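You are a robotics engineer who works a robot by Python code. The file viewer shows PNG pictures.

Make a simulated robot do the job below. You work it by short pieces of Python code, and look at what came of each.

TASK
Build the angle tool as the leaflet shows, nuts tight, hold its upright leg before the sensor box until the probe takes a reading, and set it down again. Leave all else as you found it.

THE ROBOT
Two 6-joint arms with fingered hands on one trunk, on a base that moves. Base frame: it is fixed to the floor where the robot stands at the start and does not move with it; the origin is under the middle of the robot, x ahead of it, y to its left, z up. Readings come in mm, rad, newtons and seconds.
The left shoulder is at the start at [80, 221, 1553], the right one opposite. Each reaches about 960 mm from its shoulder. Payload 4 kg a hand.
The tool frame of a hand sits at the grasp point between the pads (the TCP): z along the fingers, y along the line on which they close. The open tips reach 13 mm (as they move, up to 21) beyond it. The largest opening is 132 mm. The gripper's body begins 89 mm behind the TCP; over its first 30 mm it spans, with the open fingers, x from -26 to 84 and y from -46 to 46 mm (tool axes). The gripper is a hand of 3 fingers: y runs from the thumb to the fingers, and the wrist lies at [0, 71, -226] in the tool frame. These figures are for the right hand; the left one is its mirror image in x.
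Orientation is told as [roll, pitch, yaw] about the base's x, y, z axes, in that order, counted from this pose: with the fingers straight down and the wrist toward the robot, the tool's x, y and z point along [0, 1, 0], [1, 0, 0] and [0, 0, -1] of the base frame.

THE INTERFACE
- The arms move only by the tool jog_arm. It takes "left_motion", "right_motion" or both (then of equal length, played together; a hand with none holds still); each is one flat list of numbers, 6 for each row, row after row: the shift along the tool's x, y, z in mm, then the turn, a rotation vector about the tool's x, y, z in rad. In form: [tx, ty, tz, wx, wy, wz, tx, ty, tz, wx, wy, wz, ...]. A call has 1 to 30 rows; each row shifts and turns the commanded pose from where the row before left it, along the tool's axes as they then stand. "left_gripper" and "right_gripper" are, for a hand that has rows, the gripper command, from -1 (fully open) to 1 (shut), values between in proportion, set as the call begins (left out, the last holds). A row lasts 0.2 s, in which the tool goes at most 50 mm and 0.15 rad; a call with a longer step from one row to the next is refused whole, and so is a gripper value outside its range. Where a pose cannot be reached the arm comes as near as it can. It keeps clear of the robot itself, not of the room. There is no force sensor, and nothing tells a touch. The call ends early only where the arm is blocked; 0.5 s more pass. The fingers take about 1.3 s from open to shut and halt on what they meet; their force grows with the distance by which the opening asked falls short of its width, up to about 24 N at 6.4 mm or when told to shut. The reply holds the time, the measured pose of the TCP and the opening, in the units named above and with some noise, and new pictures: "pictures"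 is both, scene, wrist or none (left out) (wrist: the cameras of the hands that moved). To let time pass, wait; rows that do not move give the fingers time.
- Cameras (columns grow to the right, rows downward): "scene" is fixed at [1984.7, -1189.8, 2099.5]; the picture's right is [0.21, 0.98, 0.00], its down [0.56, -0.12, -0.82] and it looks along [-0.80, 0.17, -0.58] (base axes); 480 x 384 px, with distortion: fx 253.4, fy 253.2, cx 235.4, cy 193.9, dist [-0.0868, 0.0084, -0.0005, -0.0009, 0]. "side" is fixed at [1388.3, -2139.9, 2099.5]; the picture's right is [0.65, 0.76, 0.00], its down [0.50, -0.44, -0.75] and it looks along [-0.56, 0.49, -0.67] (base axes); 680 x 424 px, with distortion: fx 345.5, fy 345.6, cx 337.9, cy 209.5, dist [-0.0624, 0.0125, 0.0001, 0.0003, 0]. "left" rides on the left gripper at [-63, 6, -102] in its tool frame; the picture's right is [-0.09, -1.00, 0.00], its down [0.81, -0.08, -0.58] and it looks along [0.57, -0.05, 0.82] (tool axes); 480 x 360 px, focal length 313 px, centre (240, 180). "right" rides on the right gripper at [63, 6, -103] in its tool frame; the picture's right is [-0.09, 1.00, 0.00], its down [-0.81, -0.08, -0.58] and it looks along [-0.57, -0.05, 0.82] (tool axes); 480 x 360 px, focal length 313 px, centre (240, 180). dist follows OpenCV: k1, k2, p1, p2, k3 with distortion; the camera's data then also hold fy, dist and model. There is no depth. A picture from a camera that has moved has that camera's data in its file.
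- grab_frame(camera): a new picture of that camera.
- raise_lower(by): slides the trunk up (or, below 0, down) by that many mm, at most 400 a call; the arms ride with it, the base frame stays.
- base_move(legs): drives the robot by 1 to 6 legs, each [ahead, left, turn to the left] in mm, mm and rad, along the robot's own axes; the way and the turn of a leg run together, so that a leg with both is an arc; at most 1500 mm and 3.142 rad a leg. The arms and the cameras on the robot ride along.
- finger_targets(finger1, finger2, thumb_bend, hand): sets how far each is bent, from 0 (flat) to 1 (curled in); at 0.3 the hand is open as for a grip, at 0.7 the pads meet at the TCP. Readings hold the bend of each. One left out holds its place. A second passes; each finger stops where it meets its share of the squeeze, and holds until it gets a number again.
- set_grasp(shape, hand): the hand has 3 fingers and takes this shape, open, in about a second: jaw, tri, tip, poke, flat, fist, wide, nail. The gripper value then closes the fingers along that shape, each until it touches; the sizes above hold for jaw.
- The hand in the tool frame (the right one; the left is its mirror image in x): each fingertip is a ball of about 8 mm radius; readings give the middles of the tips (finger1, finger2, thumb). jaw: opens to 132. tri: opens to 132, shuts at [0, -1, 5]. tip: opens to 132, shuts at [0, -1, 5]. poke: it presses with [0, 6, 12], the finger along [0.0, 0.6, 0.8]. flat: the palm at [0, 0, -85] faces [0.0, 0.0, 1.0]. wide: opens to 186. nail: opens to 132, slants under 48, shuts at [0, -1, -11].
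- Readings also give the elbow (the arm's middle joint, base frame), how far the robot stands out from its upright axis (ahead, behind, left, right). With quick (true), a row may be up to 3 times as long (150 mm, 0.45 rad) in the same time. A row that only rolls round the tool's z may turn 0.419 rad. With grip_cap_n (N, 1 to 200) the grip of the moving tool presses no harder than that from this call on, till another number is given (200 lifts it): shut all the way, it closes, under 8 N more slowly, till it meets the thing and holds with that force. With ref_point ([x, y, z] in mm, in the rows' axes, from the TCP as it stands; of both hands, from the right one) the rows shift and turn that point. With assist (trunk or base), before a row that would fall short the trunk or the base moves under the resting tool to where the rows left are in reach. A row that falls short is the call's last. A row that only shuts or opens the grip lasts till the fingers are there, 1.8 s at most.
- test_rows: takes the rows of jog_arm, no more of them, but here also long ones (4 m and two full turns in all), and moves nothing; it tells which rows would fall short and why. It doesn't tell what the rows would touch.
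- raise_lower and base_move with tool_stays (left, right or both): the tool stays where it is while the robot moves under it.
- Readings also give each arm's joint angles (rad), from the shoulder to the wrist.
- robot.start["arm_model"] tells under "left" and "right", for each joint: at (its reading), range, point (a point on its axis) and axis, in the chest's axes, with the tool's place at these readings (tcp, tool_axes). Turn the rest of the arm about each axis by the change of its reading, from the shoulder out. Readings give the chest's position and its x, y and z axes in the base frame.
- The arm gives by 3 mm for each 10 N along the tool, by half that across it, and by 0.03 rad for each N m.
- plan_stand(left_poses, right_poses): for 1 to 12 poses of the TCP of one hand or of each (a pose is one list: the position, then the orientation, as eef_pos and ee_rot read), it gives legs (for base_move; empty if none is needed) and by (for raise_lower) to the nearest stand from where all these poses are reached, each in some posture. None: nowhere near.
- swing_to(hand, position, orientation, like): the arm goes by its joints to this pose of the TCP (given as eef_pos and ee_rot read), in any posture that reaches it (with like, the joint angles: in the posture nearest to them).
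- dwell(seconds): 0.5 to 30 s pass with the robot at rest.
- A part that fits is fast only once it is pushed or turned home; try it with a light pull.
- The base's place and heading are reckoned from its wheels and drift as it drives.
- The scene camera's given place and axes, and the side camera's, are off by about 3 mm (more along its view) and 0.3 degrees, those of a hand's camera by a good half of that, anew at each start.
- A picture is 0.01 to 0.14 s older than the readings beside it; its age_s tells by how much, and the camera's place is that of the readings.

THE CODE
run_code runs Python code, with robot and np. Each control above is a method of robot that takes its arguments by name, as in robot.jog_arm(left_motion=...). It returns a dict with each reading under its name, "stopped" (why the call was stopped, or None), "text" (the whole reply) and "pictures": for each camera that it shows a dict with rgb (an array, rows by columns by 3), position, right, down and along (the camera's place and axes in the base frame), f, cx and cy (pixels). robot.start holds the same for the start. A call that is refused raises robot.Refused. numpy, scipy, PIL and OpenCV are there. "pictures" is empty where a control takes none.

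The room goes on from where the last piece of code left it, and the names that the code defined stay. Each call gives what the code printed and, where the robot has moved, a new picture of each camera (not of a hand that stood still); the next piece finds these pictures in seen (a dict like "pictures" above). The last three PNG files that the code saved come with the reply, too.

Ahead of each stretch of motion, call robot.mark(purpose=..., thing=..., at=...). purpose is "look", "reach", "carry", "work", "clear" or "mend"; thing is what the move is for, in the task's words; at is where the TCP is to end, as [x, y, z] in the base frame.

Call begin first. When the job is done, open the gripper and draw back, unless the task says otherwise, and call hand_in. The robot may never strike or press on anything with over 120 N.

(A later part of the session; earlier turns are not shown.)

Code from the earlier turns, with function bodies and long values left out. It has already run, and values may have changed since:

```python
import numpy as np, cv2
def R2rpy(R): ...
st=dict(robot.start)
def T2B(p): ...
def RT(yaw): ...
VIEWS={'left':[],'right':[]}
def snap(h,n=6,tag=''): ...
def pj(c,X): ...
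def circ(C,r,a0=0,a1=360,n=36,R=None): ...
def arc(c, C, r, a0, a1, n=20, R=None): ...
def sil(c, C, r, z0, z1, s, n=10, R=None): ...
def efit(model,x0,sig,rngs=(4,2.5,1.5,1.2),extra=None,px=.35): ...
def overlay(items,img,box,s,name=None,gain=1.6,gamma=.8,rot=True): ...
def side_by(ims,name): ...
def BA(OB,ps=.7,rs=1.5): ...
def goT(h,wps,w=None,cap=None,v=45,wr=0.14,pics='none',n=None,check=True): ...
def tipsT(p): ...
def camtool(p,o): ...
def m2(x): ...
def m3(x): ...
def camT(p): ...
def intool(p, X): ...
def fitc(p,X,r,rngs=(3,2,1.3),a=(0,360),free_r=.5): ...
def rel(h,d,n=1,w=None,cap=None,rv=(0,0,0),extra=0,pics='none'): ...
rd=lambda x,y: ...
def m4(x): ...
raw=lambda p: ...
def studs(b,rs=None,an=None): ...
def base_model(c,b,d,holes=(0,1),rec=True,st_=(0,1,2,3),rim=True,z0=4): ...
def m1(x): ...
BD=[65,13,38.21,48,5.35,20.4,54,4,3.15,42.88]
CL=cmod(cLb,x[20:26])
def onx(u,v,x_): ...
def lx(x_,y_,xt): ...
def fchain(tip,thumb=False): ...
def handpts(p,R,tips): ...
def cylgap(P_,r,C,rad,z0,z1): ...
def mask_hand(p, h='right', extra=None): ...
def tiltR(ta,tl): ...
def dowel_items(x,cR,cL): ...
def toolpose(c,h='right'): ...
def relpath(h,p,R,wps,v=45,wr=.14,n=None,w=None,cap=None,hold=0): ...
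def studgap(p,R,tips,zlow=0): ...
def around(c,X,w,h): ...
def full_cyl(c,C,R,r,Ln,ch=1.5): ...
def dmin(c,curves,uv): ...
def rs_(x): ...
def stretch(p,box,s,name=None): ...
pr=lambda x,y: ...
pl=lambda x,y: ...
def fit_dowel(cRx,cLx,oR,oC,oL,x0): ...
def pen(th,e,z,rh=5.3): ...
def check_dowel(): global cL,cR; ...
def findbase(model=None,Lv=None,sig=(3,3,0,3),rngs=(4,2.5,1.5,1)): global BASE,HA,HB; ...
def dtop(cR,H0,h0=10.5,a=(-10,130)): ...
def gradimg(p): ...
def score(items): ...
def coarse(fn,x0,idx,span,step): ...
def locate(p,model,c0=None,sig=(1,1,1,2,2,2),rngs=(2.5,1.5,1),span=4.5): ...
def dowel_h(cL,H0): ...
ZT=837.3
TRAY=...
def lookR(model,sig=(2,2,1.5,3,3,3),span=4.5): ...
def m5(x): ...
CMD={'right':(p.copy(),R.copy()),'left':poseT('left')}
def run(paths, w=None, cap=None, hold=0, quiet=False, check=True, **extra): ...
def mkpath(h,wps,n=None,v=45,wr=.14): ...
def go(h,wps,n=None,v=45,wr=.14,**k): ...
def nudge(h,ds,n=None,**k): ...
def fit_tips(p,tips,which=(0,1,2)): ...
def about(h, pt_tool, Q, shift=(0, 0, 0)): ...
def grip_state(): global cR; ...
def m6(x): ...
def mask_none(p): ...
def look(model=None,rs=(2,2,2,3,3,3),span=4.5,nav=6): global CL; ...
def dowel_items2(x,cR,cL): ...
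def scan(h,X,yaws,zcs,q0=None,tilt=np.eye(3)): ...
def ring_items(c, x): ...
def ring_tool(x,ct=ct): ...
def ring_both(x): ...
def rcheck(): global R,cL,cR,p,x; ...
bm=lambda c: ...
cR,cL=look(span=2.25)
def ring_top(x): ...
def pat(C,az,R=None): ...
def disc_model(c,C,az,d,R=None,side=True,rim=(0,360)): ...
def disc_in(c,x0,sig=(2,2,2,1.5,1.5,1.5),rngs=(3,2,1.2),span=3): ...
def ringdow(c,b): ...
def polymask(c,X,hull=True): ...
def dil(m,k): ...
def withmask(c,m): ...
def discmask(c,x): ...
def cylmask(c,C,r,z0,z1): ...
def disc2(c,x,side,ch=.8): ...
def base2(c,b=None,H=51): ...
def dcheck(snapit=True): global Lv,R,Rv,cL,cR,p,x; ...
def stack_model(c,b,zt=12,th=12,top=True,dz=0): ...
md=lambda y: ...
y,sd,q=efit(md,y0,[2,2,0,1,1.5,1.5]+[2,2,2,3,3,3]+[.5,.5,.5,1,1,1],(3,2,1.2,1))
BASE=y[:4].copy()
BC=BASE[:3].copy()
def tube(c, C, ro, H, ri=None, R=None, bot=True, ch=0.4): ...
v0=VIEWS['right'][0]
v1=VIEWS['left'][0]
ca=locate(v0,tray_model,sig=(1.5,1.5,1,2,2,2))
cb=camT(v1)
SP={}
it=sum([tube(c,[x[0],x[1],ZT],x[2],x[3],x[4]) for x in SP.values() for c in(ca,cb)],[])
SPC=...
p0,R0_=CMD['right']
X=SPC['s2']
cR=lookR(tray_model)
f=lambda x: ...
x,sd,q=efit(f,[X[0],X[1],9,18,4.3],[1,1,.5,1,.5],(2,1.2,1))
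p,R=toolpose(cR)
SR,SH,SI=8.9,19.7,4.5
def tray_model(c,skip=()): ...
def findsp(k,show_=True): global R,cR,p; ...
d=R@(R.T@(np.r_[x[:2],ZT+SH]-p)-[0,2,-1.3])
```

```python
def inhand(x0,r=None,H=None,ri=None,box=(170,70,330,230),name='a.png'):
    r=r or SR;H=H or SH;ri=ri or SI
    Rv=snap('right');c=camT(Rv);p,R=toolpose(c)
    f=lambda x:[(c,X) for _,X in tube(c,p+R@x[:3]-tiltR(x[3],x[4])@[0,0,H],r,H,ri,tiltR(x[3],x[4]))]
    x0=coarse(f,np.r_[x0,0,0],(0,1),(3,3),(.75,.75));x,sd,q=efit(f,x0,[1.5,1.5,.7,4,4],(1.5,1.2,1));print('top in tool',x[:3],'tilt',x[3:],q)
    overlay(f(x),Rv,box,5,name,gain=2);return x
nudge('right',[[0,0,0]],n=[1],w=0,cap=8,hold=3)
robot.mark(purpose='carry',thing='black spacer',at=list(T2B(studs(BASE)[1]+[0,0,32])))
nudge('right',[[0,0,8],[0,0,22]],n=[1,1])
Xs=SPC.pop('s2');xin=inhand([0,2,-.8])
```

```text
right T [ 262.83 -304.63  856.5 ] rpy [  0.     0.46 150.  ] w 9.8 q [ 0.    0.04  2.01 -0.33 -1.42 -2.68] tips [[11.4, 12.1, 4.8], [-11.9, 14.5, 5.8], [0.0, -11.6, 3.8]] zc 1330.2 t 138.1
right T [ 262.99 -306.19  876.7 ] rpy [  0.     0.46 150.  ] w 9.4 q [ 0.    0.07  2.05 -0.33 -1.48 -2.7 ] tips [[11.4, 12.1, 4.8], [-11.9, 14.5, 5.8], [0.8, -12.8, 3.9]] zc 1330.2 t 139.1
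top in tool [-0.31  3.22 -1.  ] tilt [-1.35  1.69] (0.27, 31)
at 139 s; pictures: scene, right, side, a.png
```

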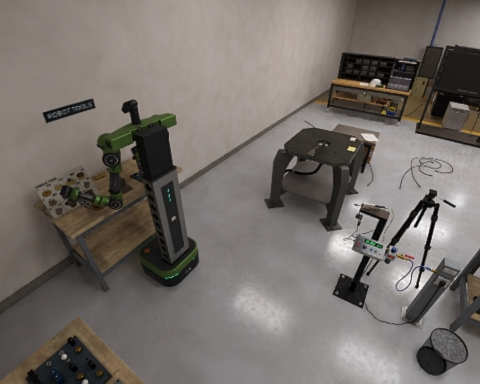

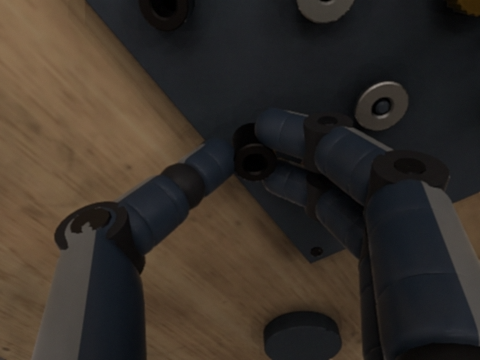

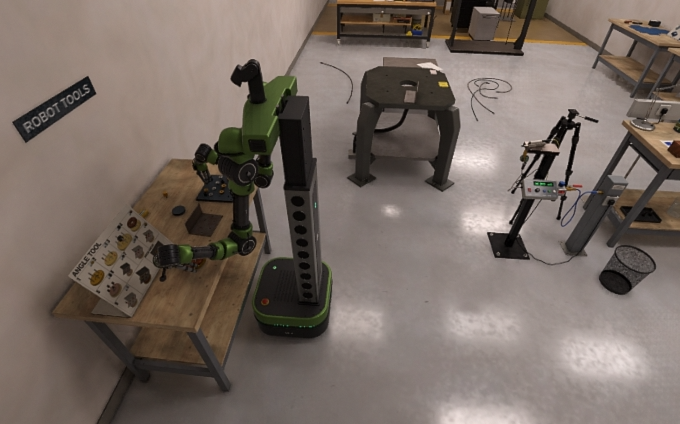

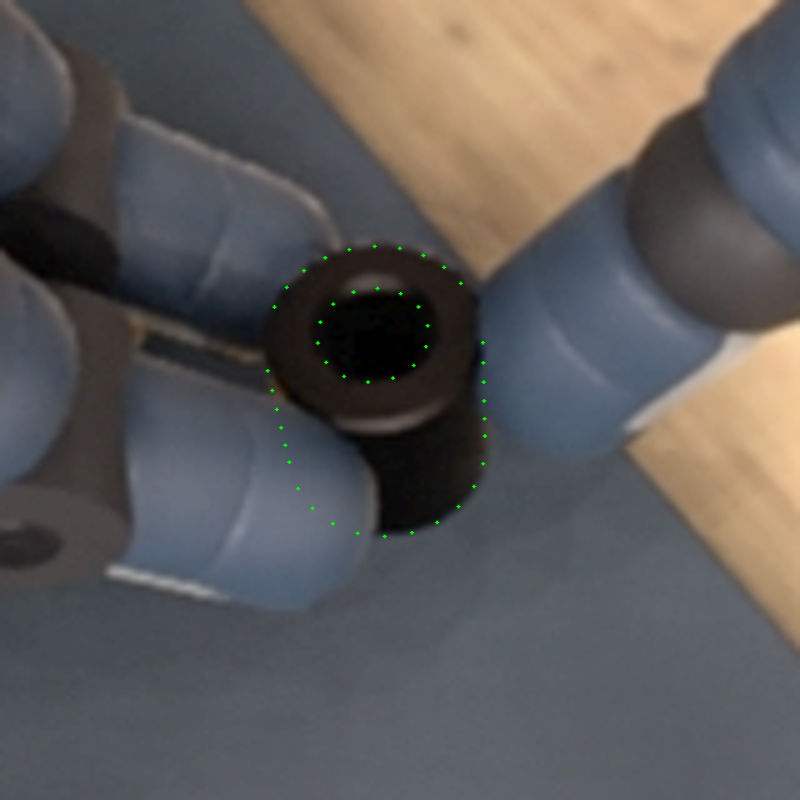

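```python
ONSTUD={}   # stud index -> height above base top covered by parts
def stackm(c,b=None):
    b=BASE if b is None else b
    C=np.array(b[:3]);T_=C+[0,0,12.2];o=[arc(c,T_,59.5,110,250,24)]
    el=(c['o'][2]-C[2])/np.hypot(*(c['o']-C)[:2])
    if c['h']=='left': o+=[arc(c,C,65,-100,100,40),arc(c,C+[0,0,.2],60,-75,75,24)]
    else: o+=[arc(c,T_-[0,0,.4],59.9,-100,100,40)]
    o+=[circ(C+[0,0,11.2],12.3,n=20)]
    for k,s_ in enumerate(studs(b)):
        z0=ONSTUD.get(k,12)+4
        o+=[sil(c,s_,BD[7],z0,51,1,12),sil(c,s_,BD[7],z0,51,-1,12),arc(c,s_+[0,0,54],BD[8],130,230,5)]
    return [(c,X) for X in o]
def heldmask(c,top,r,H): return dil(cylmask(c,top,r,-H,0),3)
def look2(model,held=None,span=3):
    Rv=snap('right');Lv=snap('left');c0=camT(Rv);c1=dict(CL,img=Lv);Lv['cam']=c1;p,R=toolpose(c0);out=[]
    for c,sig,sp in((c0,(2,2,2,3,3,3),span),(c1,(1.2,1.2,1,1.5,1.5,1.5),1.5)):
        P=c['img'];m=mask_hand(P);P['hm']=m
        if held: m=m|heldmask(c,p+R@held[0],held[1],held[2])
        if c is c1:
            for k,h_ in ONSTUD.items(): m=m|dil(cylmask(c,studs(BASE)[k],SR,12,32),2)
        P['mask']=m;cc=locate(P,model,c,sig=sig,span=sp,rngs=(2.5,1.5,1));P['mask']=None;out.append(cc)
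    return out
def fingermask(c,p,R,which,grow=.5):
    tips=np.array(st['right_fingertips']);m=np.zeros((360,480),np.uint8);P_,r=handpts(p,R,tips);n=len(r)//3
    for k in which:
        Q=P_[k*n:(k+1)*n];Y=(Q-c['o'])@c['M']
        for (u,v),z,rr in zip(pj(c,Q),Y[:,2],r[k*n:(k+1)*n]):
            if z>15: cv2.circle(m,(int(round(u*16)),int(round(v*16))),int(16*c['f']*(rr+grow)/z),1,-1,shift=4)
    return m>0
def scheck(k,r=None,H=None,ri=None,model=None,tin=None):
    global cR,cL,x,p,R,xin
    r=r or SR;H=H or SH;ri=ri or SI
    cR,cL=look2(model or stackm,(xin[:3],r,H));p,R=toolpose(cR);S=studs(BASE)[k]+[0,0,54]
    tips=p+np.array(st['right_fingertips'])@R.T;top=p+R@xin[:3];cs_=[]
    for c in(cR,cL):
        dv=(c['o']-top)[:2];dv/=np.linalg.norm(dv);cs_.append(withmask(c,fingermask(c,p,R,[i for i in range(3) if (tips[i]-top)[:2]@dv>-3])))
    def f(x):
        Rr=tiltR(x[3],x[4]);C=np.array(x[:3]);T_=C+Rr@[0,0,H];c,d=cs_
        return [(c,arc(c,T_,r-.4,115,245,10,Rr)),(c,circ(T_-Rr@[0,0,.6],ri-.1,n=14,R=Rr)),(c,arc(c,C+Rr@[0,0,.4],r,-70,70,10,Rr)),(c,sil(c,C,r,2,H-2,1,6,Rr)),(c,sil(c,C,r,2,H-2,-1,6,Rr)),
                (d,arc(d,T_,r-.4,115,245,10,Rr)),(d,arc(d,C+Rr@[0,0,.4],r,-70,70,12,Rr)),(d,sil(d,C,r,2,H-2,1,8,Rr)),(d,sil(d,C,r,2,H-2,-1,8,Rr)),(d,circ(T_-Rr@[0,0,.3],ri+.3,n=12,R=Rr))]
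    x0=np.r_[top-[0,0,H],0,0];x0=coarse(f,x0,(0,1,2),(1.5,1.5,1.5),(.75,.75,.75));x,sd,q=efit(f,x0,[1,1,1,3,3],(1.5,1.2,1))
    xin=np.r_[R.T@(x[:3]+tiltR(x[3],x[4])@[0,0,H]-p),x[3:]]
    print('bottom - stud top',x[:3]-S,'tilt',x[3:],'sd',sd,q,'top in tool',xin[:3],'cmd-tool',CMD['right'][0]-p,'gaps',studgap(p,R,np.array(st['right_fingertips'])))
    it=[(dict(c,img=cR['img'] if c['h']=='right' else cL['img']),X) for c,X in f(x)]+(model or stackm)(cR)+(model or stackm)(cL)
    side_by([overlay(it,cR['img'],around(cR,x[:3],75,65),6,gain=2),overlay(it,cL['img'],around(cL,x[:3],45,39),10,gain=1.5,gamma=.7)],'a.png')
    return x[:3]-S
def tostud(k,yaw,gap,H,off=(-3.2,1.2,1.0)):
    S=studs(BASE)[k]+[0,0,54];return S+[0,0,gap+H]-RT(yaw)@xin[:3]+np.array(off)
def carry_path(tg,yaw,z=935):
    p0,R0_=CMD['right'];y0=np.degrees(R2rpy(R0_)[2])%360;d=(tg-p0)*[1,1,0];L=np.linalg.norm(d);u=d/L;Y=lambda s:y0+(yaw-y0)*s
    P=lambda s,z_:np.r_[(p0+u*s)[:2],z_]
    return [(P(25,(p0[2]+z)/2+5),Y(.05)),(P(85,z),Y(.15)),(P(L-60,z),Y(.9)),(P(L-12,(tg[2]+z)/2),Y(.99)),(tg,yaw)]
tg=tostud(0,180,4,SH);go('right',carry_path(tg,180))
e=scheck(0)
```

```text
right T [168.48 225.88 910.5 ] rpy [  0.23   0.06 179.85] w 7.8 q [-1.07  0.57  1.41 -0.6  -1.59 -2.21] tips [[11.4, 12.1, 4.8], [-12.2, 11.9, 5.5], [0.8, -12.8, 3.9]] zc 1330.1 t 142.8
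locate [ 0.72 -2.79  0.48  4.17  0.4  -1.15] (0.28, 92)
locate [ 0.1  -0.24 -0.17 -0.94  0.46 -0.53] (0.26, 210)
bottom - stud top [ 0.59 -0.68  4.09] tilt [0.67 0.44] sd [0.16 0.15 0.08 0.66 0.58] (0.23, 63) top in tool [-0.34  2.33 -0.81] cmd-tool [-3.13  1.78  0.71] gaps [12.2, 34.8, 47.4, 30.3]
at 143 s; pictures: scene, right, side, a.png
```

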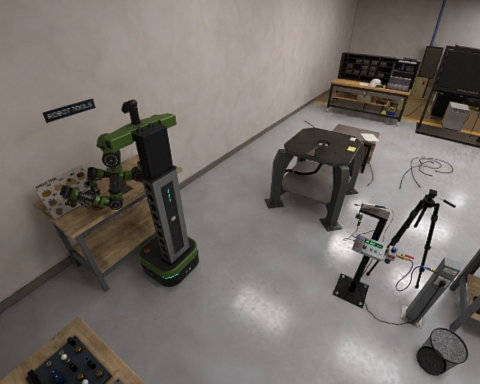

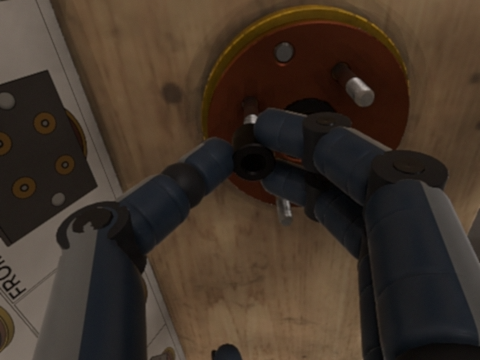

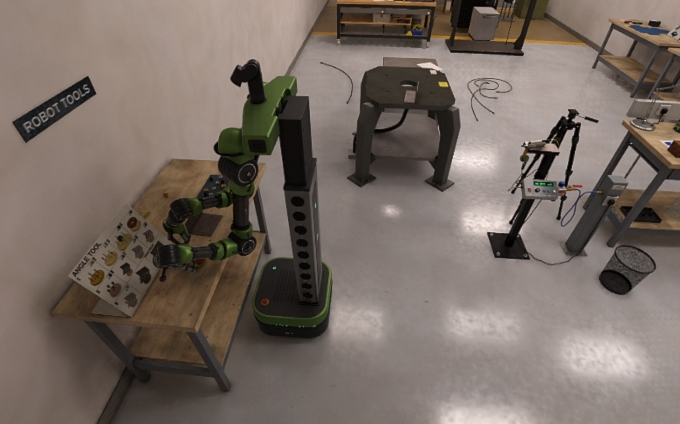

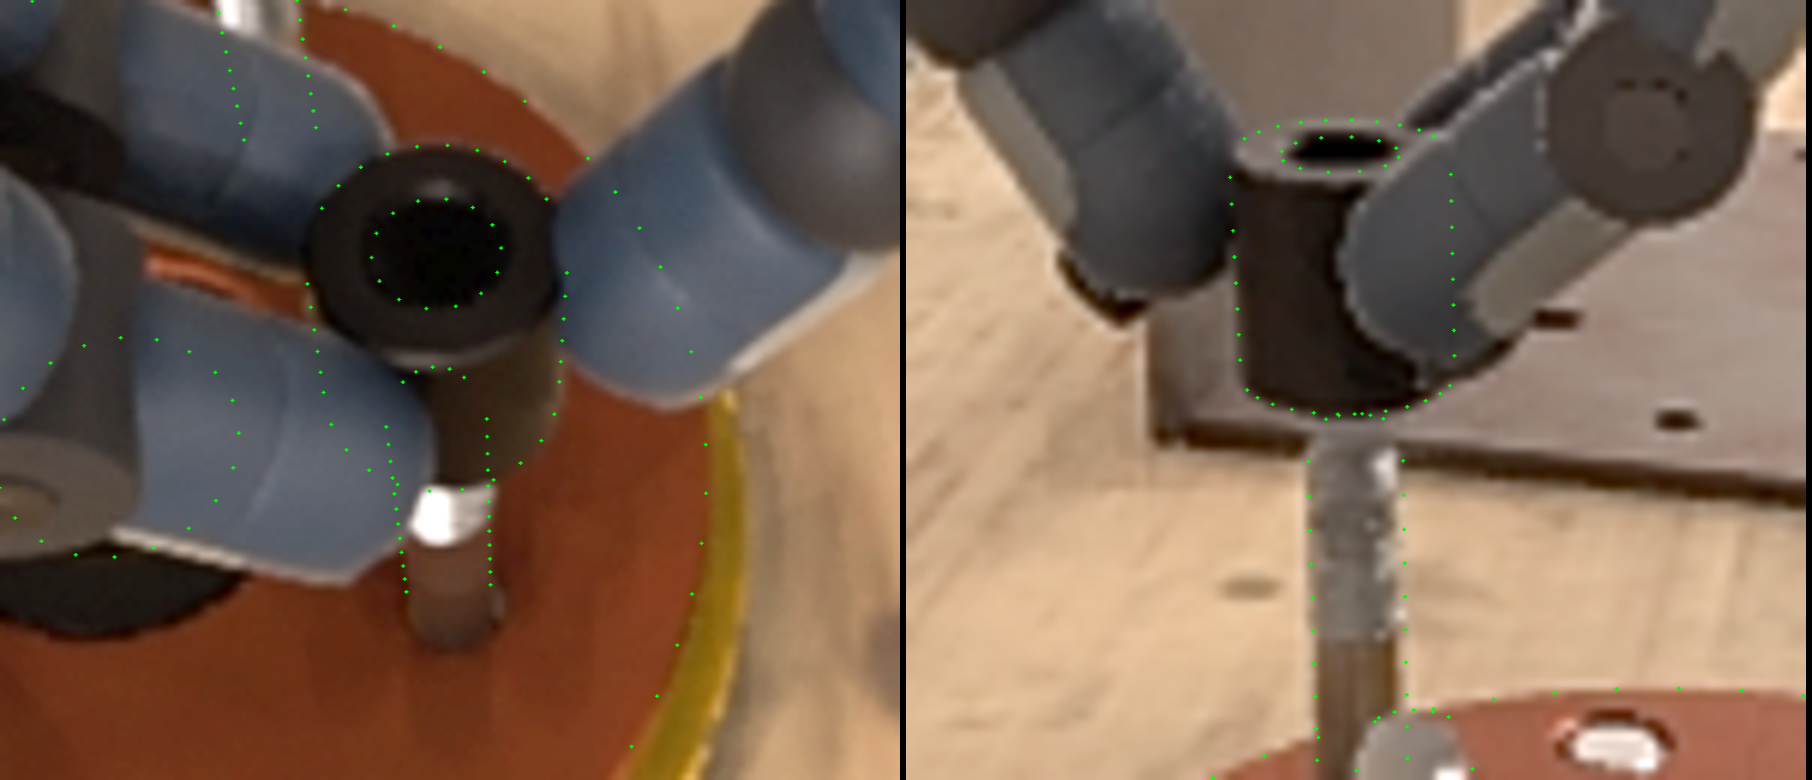

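```python
nudge('right',[[-e[0],-e[1],-2.5],[-e[0],-e[1],-7.5]],n=[1,2]);e=scheck(0)
```

```text
right T [167.82 227.5  903.6 ] rpy [  0.23   0.06 179.85] w 7.9 q [-1.07  0.57  1.4  -0.6  -1.58 -2.2 ] tips [[11.4, 12.1, 4.8], [-12.2, 11.9, 5.5], [0.8, -12.8, 3.9]] zc 1330.1 t 143.8
locate [ 0.97 -2.53  0.42  6.08  1.52 -1.61] (0.28, 90)
locate [-0.02  0.04 -0.18 -1.2   0.56 -0.54] (0.27, 204)
bottom - stud top [-0.29 -0.11 -3.51] tilt [1.44 0.64] sd [0.16 0.15 0.09 0.64 0.59] (0.3, 57) top in tool [-0.36  2.41 -0.83] cmd-tool [-3.18  1.83  0.84] gaps [6.8, 31.7, 42.5, 24.2]
at 144 s; pictures: scene, right, side, a.png
```

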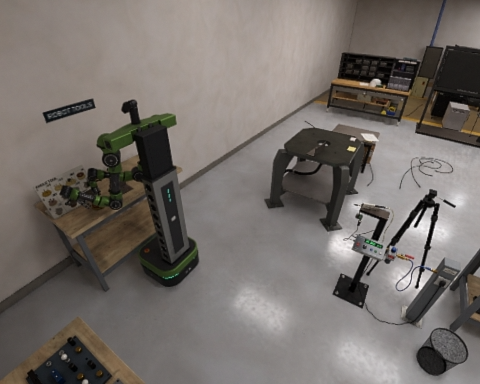

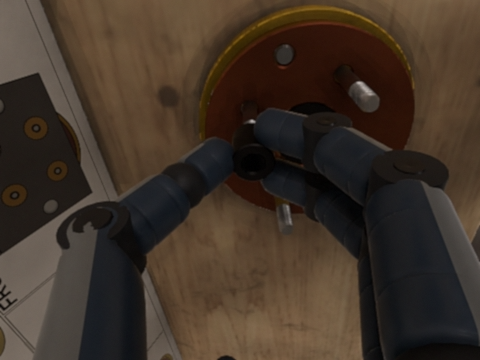

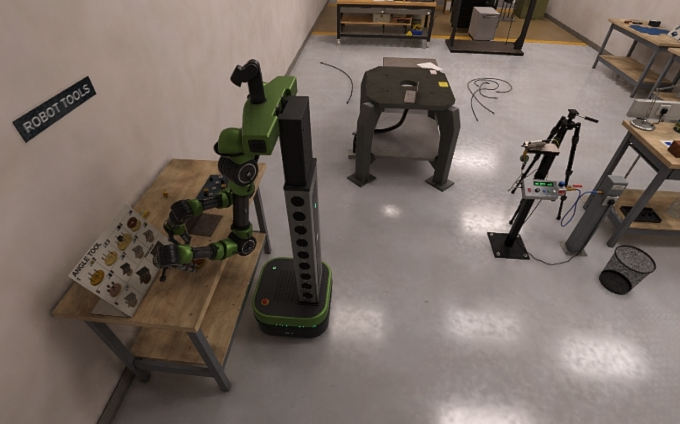

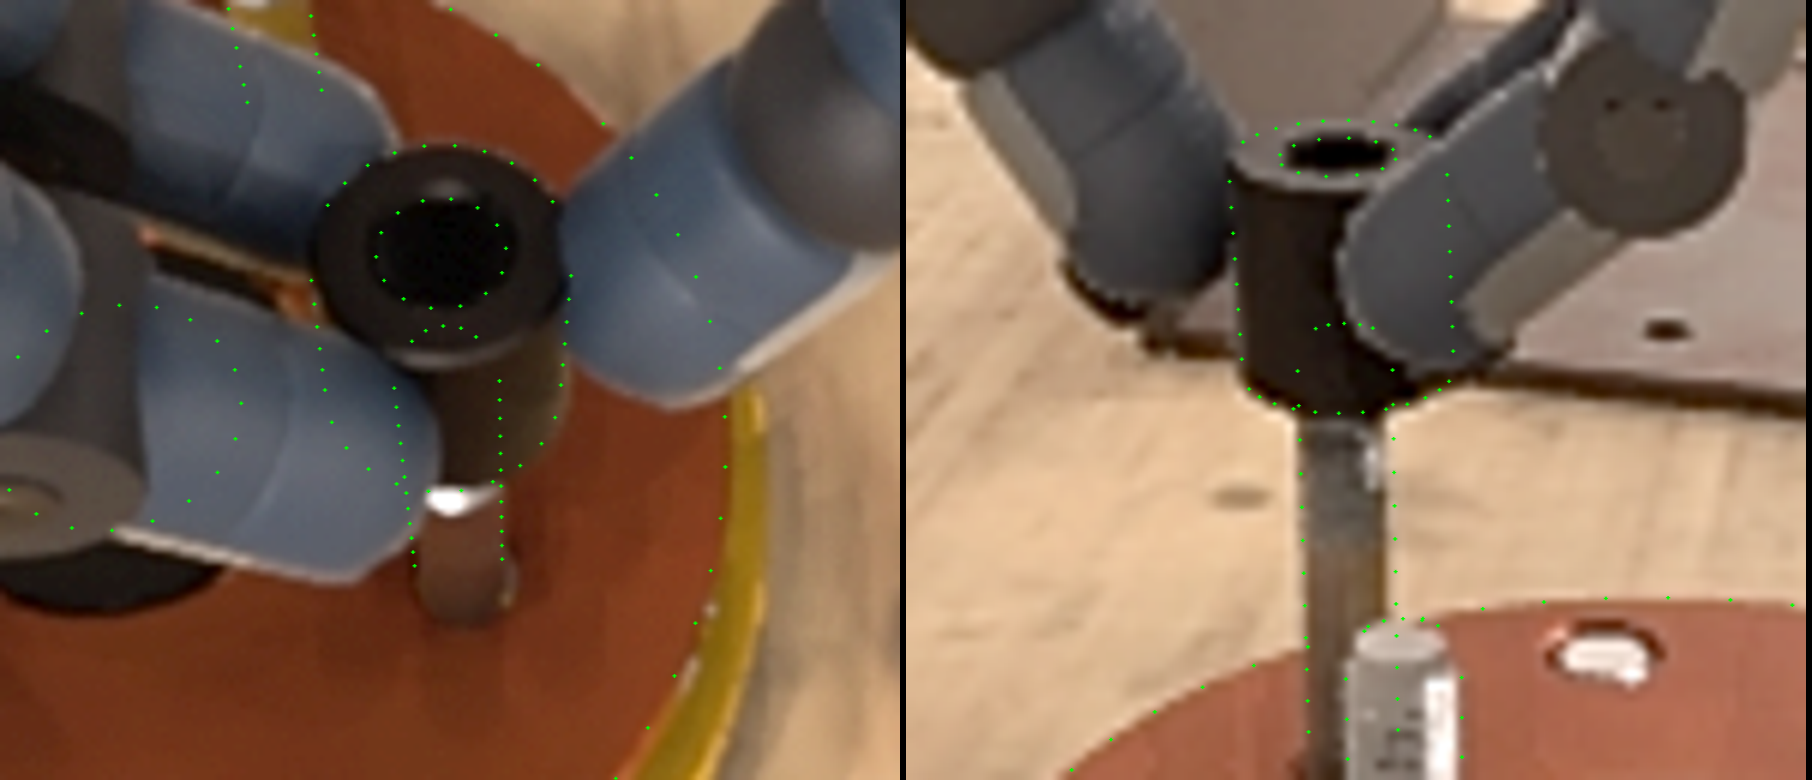

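```python
def tipsw(w): return np.array([[12,8.1+w/2,5],[-12,8.1+w/2,5],[0,-9.2-w/2,3.7]])
dz=-(41.8+e[2]-1.0)
print([studgap(p+[0,0,dz],R,tipsw(w)) for w in(9,24,30)])
nudge('right',[[0,-.2,-10],[0,-.5,dz]],n=[2,3])
robot.mark(purpose='clear',thing='black spacer',at=list(T2B(p+[0,0,15])))
nudge('right',[[0,0,0]],n=[1],w=26,cap=200)
Lv=snap('left');Rv=snap('right')
side_by([overlay([],Rv,(130,40,370,260),4,gain=2),overlay([],Lv,around(cL,BC+[0,0,25],80,70),6,gain=1.5,gamma=.7)],'a.png')
```

```text
[[3.4, 30.0, 28.4, 4.5], [9.0, 30.4, 25.5, -0.1], [11.6, 30.7, 24.4, -2.1]]
right T [167.48 226.57 865.6 ] rpy [  0.11   0.06 179.85] w 10.5 q [-1.07  0.54  1.33 -0.6  -1.5  -2.15] tips [[11.8, 10.9, 5.2], [-12.2, 11.9, 5.5], [0.3, -12.1, 3.6]] zc 1330.1 t 145.4
right T [167.92 225.73 865.2 ] rpy [  0.23   0.   179.85] w 26.1 q [-1.07  0.54  1.33 -0.6  -1.5  -2.15] tips [[11.7, 19.8, 5.4], [-12.1, 20.6, 4.6], [-0.1, -22.3, 4.4]] zc 1330.1 t 147.1
at 147 s; pictures: scene, right, side, a.png
```

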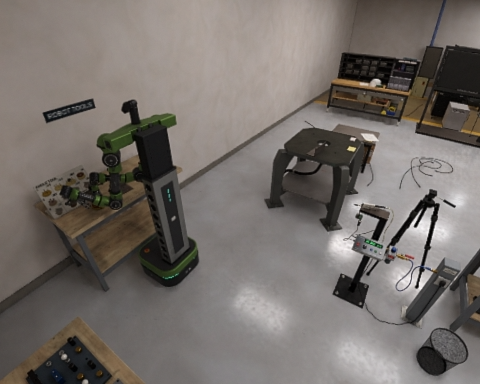

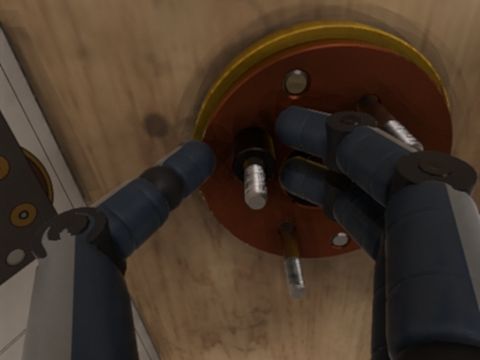

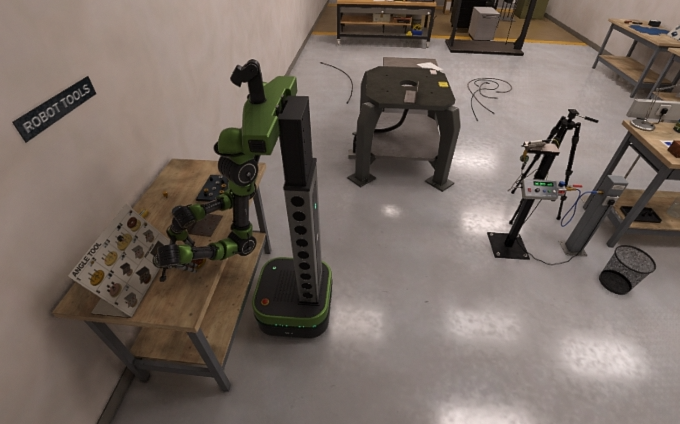

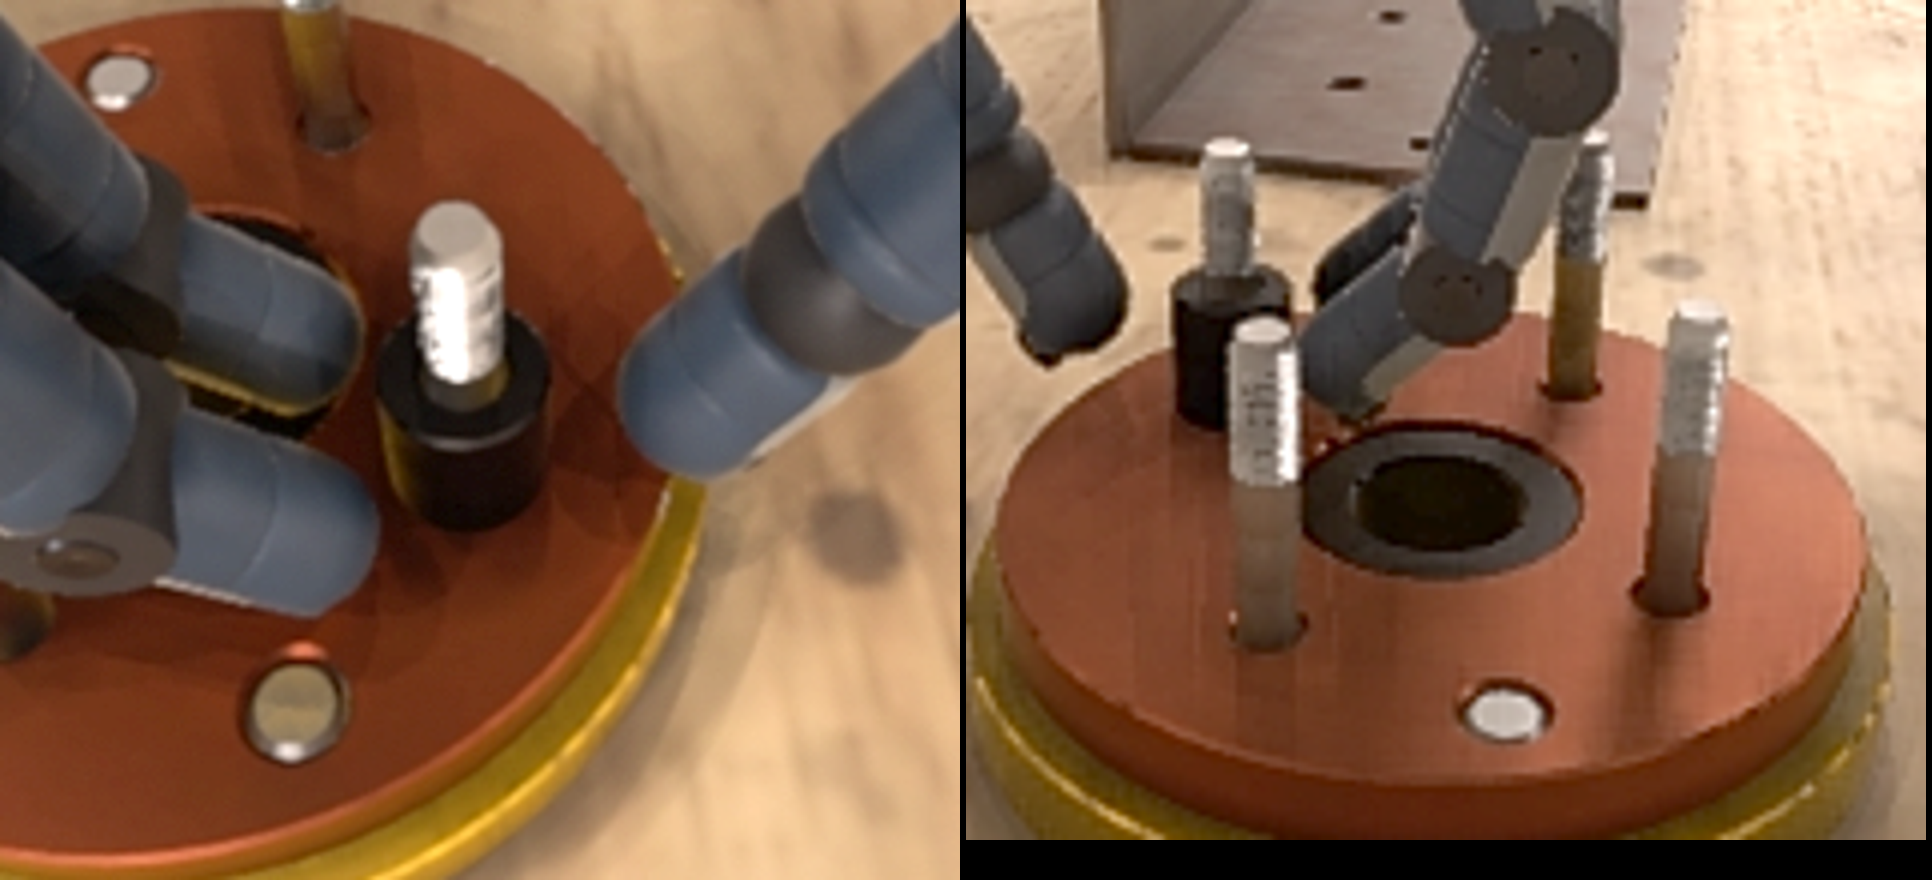

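```python
for k in range(4):
    S=studs(BASE)[k];print(k,[(y_,min(g for j,g in enumerate(studgap(S+[0,0,33]-RT(y_)@[0,2.4,-.8],RT(y_),tipsw(22))) if j!=k)) for y_ in range(140,221,10)])
ONSTUD[0]=32
def leave_to(X,yaw,w,up=38,z=930,off=(0,1.8,-.8),thing='black spacer'):
    # rise straight by up, then over the angle to the hover point X (TCP)
    p0,R0_=CMD['right'];y0=np.degrees(R2rpy(R0_)[2])%360
    go('right',[(p0+[0,0,up],R0_)],n=[1 if up<46 else 2],quiet=True)
    p0=CMD['right'][0];tg=np.array(X)+off;d=(tg-p0)*[1,1,0];L=np.linalg.norm(d);u=d/L;Y=lambda s:y0+(yaw-y0)*s;P=lambda s,z_:np.r_[(p0+u*s)[:2],z_]
    z=max(z,p0[2]);robot.mark(purpose='reach',thing=thing,at=list(T2B(np.array(X)-[0,0,18])))
    go('right',[(P(38,(p0[2]+z)/2+5),Y(.06)),(P(80,z),Y(.14)),(P(L-90,z),Y(.88)),(P(L-18,(tg[2]+z)/2-4),Y(.99)),(tg,yaw)],w=w)
def hover_sp(k,yaw): return SPC[k]+[0,0,SH+17]-RT(yaw)@[0,2.2,0]
leave_to(hover_sp('s3',135),135,26)
def refind():
    global BASE,BC
    Lv=snap('left');c=dict(CL,img=Lv);Lv['cam']=c;m=np.zeros((360,480),bool)
    for k,h_ in ONSTUD.items(): m=m|dil(cylmask(c,studs(BASE)[k],SR,12,32),2)
    Lv['mask']=m;x,sd,q=efit(lambda b:stackm(c,b),BASE,(3,3,0,2),(3,2,1.2,1));print('base',x,'moved',x-BASE,q);BASE=x;BC=x[:3].copy();Lv['mask']=None
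refind();t=findsp('s3')
```

```text
0 [(140, 8.8), (150, 11.6), (160, 5.6), (170, 1.3), (180, 0.5), (190, 3.4), (200, 3.6), (210, 0.5), (220, 1.2)]
1 [(140, 18.0), (150, 11.6), (160, 5.6), (170, 1.3), (180, 0.5), (190, 3.4), (200, 3.6), (210, 0.5), (220, 1.2)]
2 [(140, 19.3), (150, 18.8), (160, 16.9), (170, 10.0), (180, 3.8), (190, -0.5), (200, -0.6), (210, 3.6), (220, 9.8)]
3 [(140, 8.8), (150, 14.3), (160, 16.9), (170, 10.0), (180, 3.8), (190, -0.5), (200, -0.6), (210, 3.6), (220, 9.8)]
right T [ 257.25 -368.66  871.9 ] rpy [ -0.17   0.4  134.7 ] w 25.5 q [ 0.13  0.09  2.01 -0.41 -1.51 -2.58] tips [[12.5, 21.2, 5.2], [-12.1, 20.6, 4.6], [-0.1, -22.3, 4.4]] zc 1329.8 t 151.5
base [133.09 245.83 834.06 -74.99] moved [-0.09  0.88  0.   -0.16] (0.26, 195)
locate [-0.4  -0.79  1.12  0.4   0.08 -1.81] (0.18, 72)
s3 [ 256.28 -368.  ] (0.16, 41) top in tool [ 0.07  2.17 16.31] cmd-tool [ 0.11  1.69 -0.12]
at 152 s; pictures: scene, right, side, a.png
```

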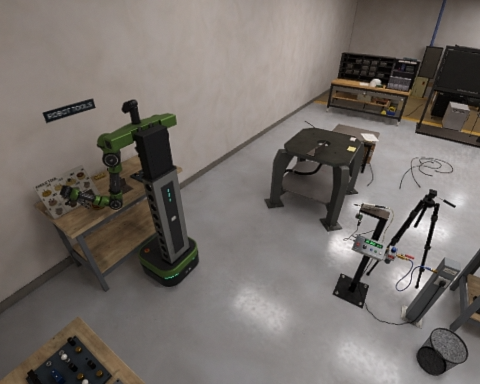

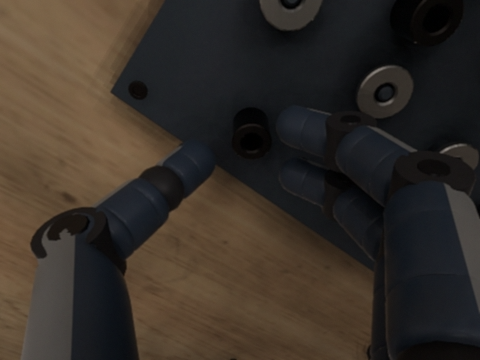

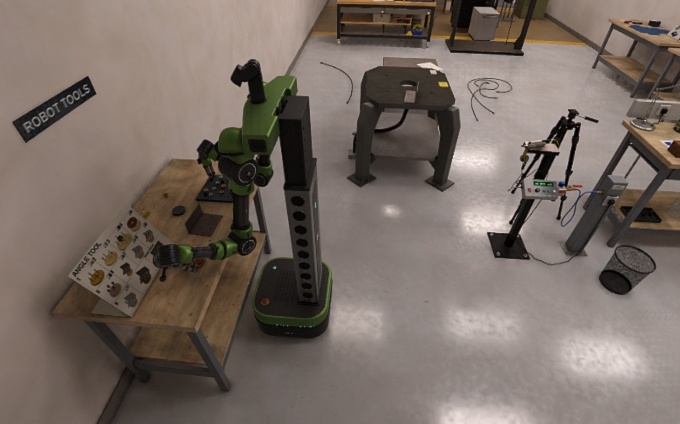

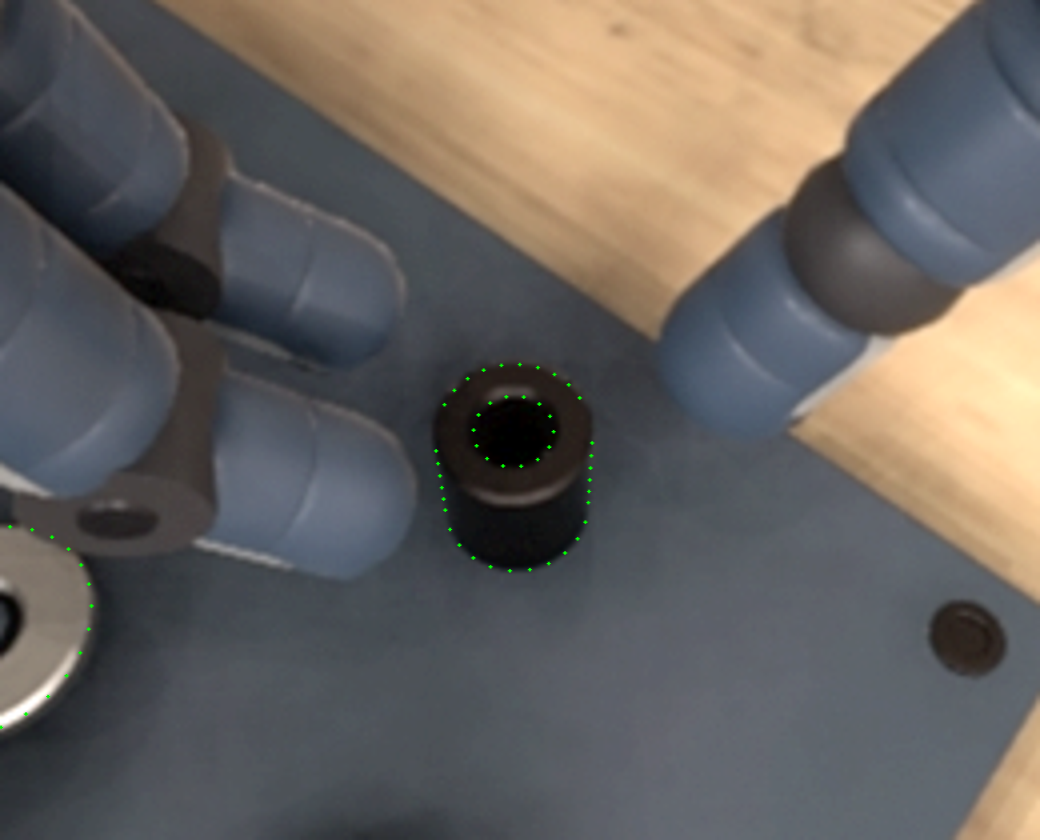

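```python
f=lambda x:tube(cR,[x[0],x[1],ZT],SR,SH,SI);x0=coarse(f,SPC['s4'][:2],(0,1),(4,4),(.75,.75));x,sd,q=efit(f,x0,[1,1],(1.5,1.2,1));print('s4',x,q);SPC['s4']=np.r_[x,ZT]
f=lambda x:[(cR,circ([x[0],x[1],849.4],11.6,n=28))];x0=coarse(f,[204.3,-392.8],(0,1),(3,3),(.75,.75));x,sd,q=efit(f,x0,[1,1],(1.5,1.2,1));print('w4',x,q);TRAY['w4']=(np.r_[x,849.4],11.6)
def grab_sp(k,t,want=(0,2.2,-1.0)):
    global xin
    d=R@(t-np.array(want));nudge('right',[d*[1,1,.4],d],n=[1,1],quiet=True)
    t=findsp(k,False)
    if np.abs(t-want).max()>1.8: raise Exception('off')
    nudge('right',[[0,0,0]],n=[1],w=0,cap=8,hold=2)
    SPC.pop(k);xin=inhand([0,2.5,t[2]],name='b.png')
    if not 6<st['right_grip_width']<13 or np.abs(xin[3:]).max()>5: raise Exception('grip')
def carry_sp(k,yaw,H=None,thing='black spacer',off=(-3.2,1.7,.8),gap=4,z=935):
    H=H or SH;tg=tostud(k,yaw,gap,H,off);robot.mark(purpose='carry',thing=thing,at=list(T2B(studs(BASE)[k]+[0,0,33])))
    p0,R0_=CMD['right'];path=mkpath('right',[(p0+[0,0,8],R0_),(p0+[0,0,28],R0_)],[1,1]);CMD['right']=path[-1];path+=mkpath('right',carry_path(tg,yaw,z));CMD['right']=(p0,R0_)
    run({'right':path})
grab_sp('s3',t);carry_sp(3,162);e=scheck(3)
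```

```text
s4 [ 176.9  -349.45] (0.16, 25)
w4 [ 204.2  -393.53] (0.11, 13)
locate [-0.36 -0.92  0.95  0.4  -0.63 -5.01] (0.14, 66)
s3 [ 256.27 -368.04] (0.14, 33) top in tool [0.64 2.57 0.46] cmd-tool [-0.59  1.53 -1.58]
right T [ 259.17 -368.84  856.4 ] rpy [ -0.11   0.23 134.7 ] w 8.0 q [ 0.13  0.07  1.98 -0.41 -1.47 -2.56] tips [[11.8, 11.9, 6.8], [-12.4, 13.7, 5.1], [-0.1, -12.7, 4.0]] zc 1329.8 t 154.0
top in tool [-0.49  3.04  0.14] tilt [-1.42  0.74] (0.21, 34)
right T [117.58 211.8  911.6 ] rpy [  0.     0.17 161.69] w 8.5 q [-1.15  0.54  1.48 -0.73 -1.84 -1.94] tips [[12.4, 10.9, 5.2], [-12.2, 12.6, 4.8], [-0.1, -12.7, 4.0]] zc 1328.8 t 158.3
locate [ 0.1  -3.   -0.68 -2.37  2.1  -4.33] (0.23, 61)
locate [ 0.32  1.   -0.33 -1.15 -0.98  0.64] (0.28, 191)
bottom - stud top [ 0.86 -1.12  3.93] tilt [-2.23 -0.13] sd [0.17 0.13 0.07 0.73 0.58] (0.23, 53) top in tool [-0.68  2.2  -0.74] cmd-tool [-2.43  2.79  1.75] gaps [33.7, 59.3, 33.9, 12.9]
at 158 s; pictures: scene, right, side, b.png, a.png
```

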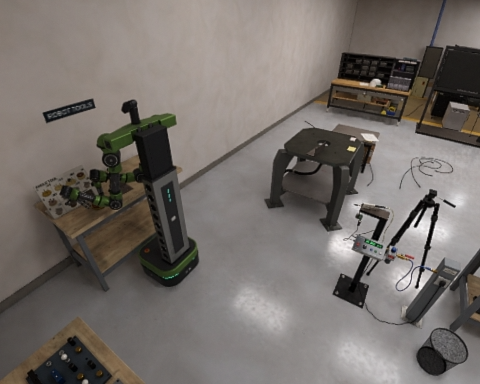

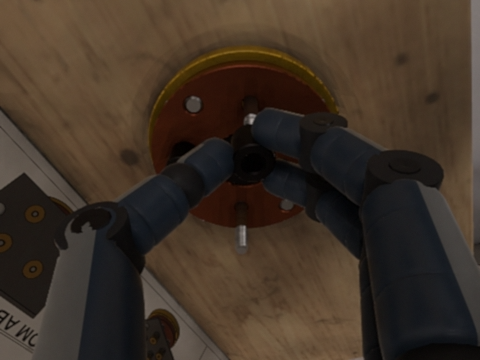

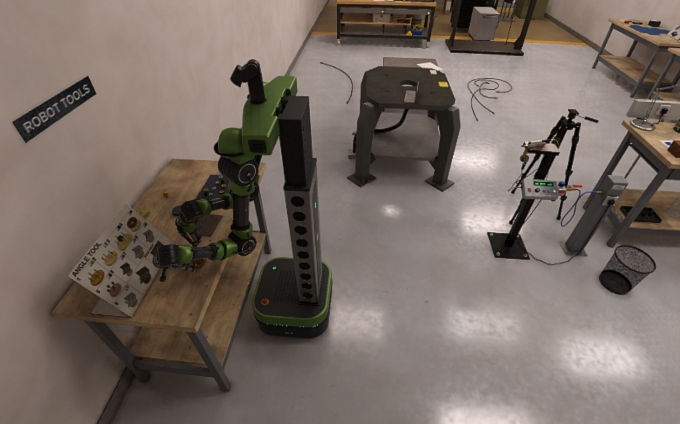

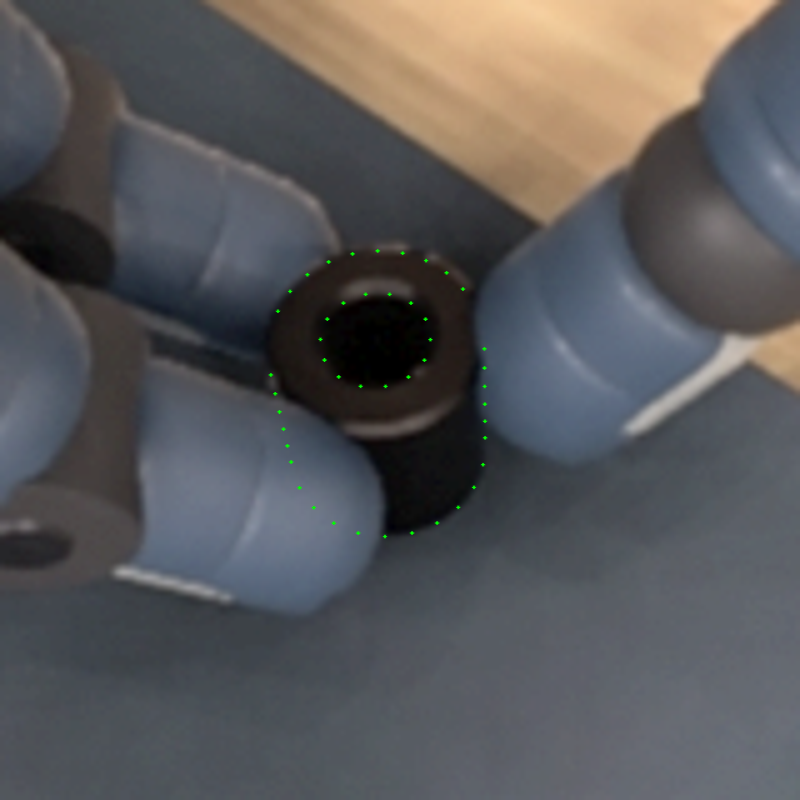

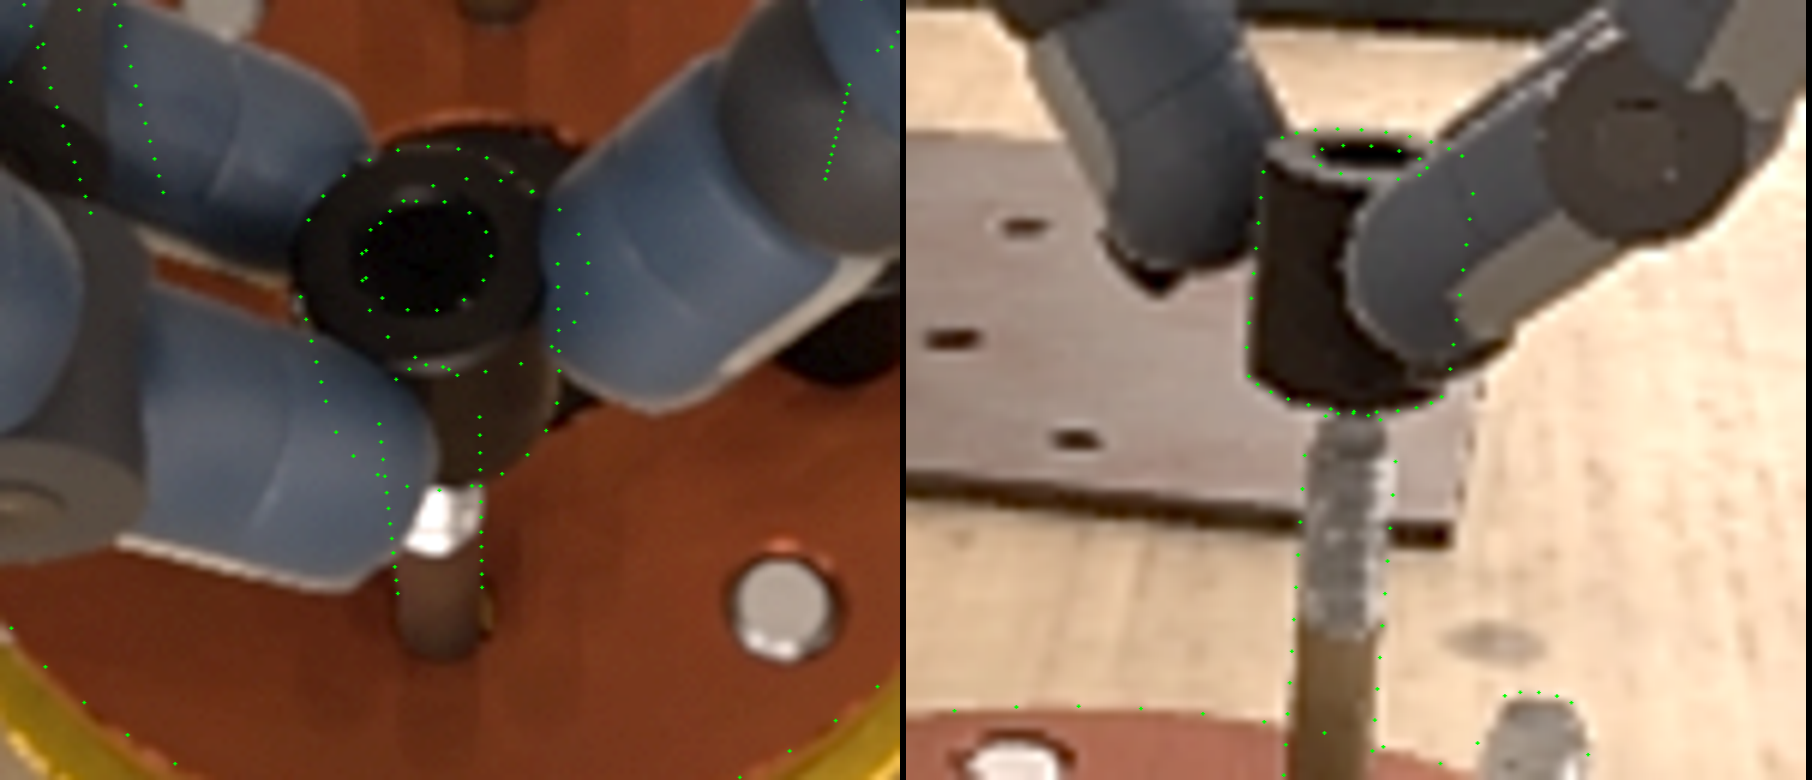

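```python
def put_sp(k,e,corr=None):
    corr=-e[:2] if corr is None else np.array(corr);t0=xin.copy()
    nudge('right',[[corr[0],corr[1],-(e[2]-1.5)],[corr[0],corr[1],-(e[2]+3.5)]],n=[1,2],quiet=True);e=scheck(k)
    if e[2]>-2 or abs(xin[2]-t0[2])>1 or np.hypot(*e[:2])>1.2: raise Exception('not on')
    dz=-(41.8+e[2]-1.0);c_=-.5*(e[:2]+np.radians(xin[3:])*13)
    nudge('right',[[c_[0],c_[1]-.2,-10],[c_[0],c_[1]-.5,dz]],n=[2,3],quiet=True)
    robot.mark(purpose='clear',thing='black spacer',at=list(T2B(p+[0,0,15])))
    nudge('right',[[0,0,0]],n=[1],w=24,cap=200);ONSTUD[k]=32
    Lv=snap('left');Rv=snap('right')
    side_by([overlay([],Rv,(130,40,370,260),4,gain=2),overlay([],Lv,around(cL,BC+[0,0,25],80,70),6,gain=1.5,gamma=.7)],'b.png')
put_sp(3,e,[-.7,1.0])
```

```text
locate [-0.81 -2.91 -0.68 -2.15  1.12 -5.75] (0.18, 57)
locate [ 0.22  1.   -0.14 -0.92 -0.87  1.18] (0.27, 183)
bottom - stud top [-0.34  0.38 -3.49] tilt [-2.61 -0.6 ] sd [0.17 0.14 0.08 0.73 0.56] (0.29, 57) top in tool [-0.66  2.35 -0.48] cmd-tool [-1.95  2.48  1.49] gaps [30.9, 57.4, 29.4, 7.3]
right T [117.07 212.72 866.2 ] rpy [  0.     0.06 161.69] w 22.9 q [-1.15  0.5   1.4  -0.71 -1.75 -1.86] tips [[11.7, 19.9, 6.3], [-12.7, 20.1, 4.8], [-0.5, -20.9, 3.5]] zc 1328.8 t 162.2
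at 162 s; pictures: scene, right, side, a.png, b.png
```

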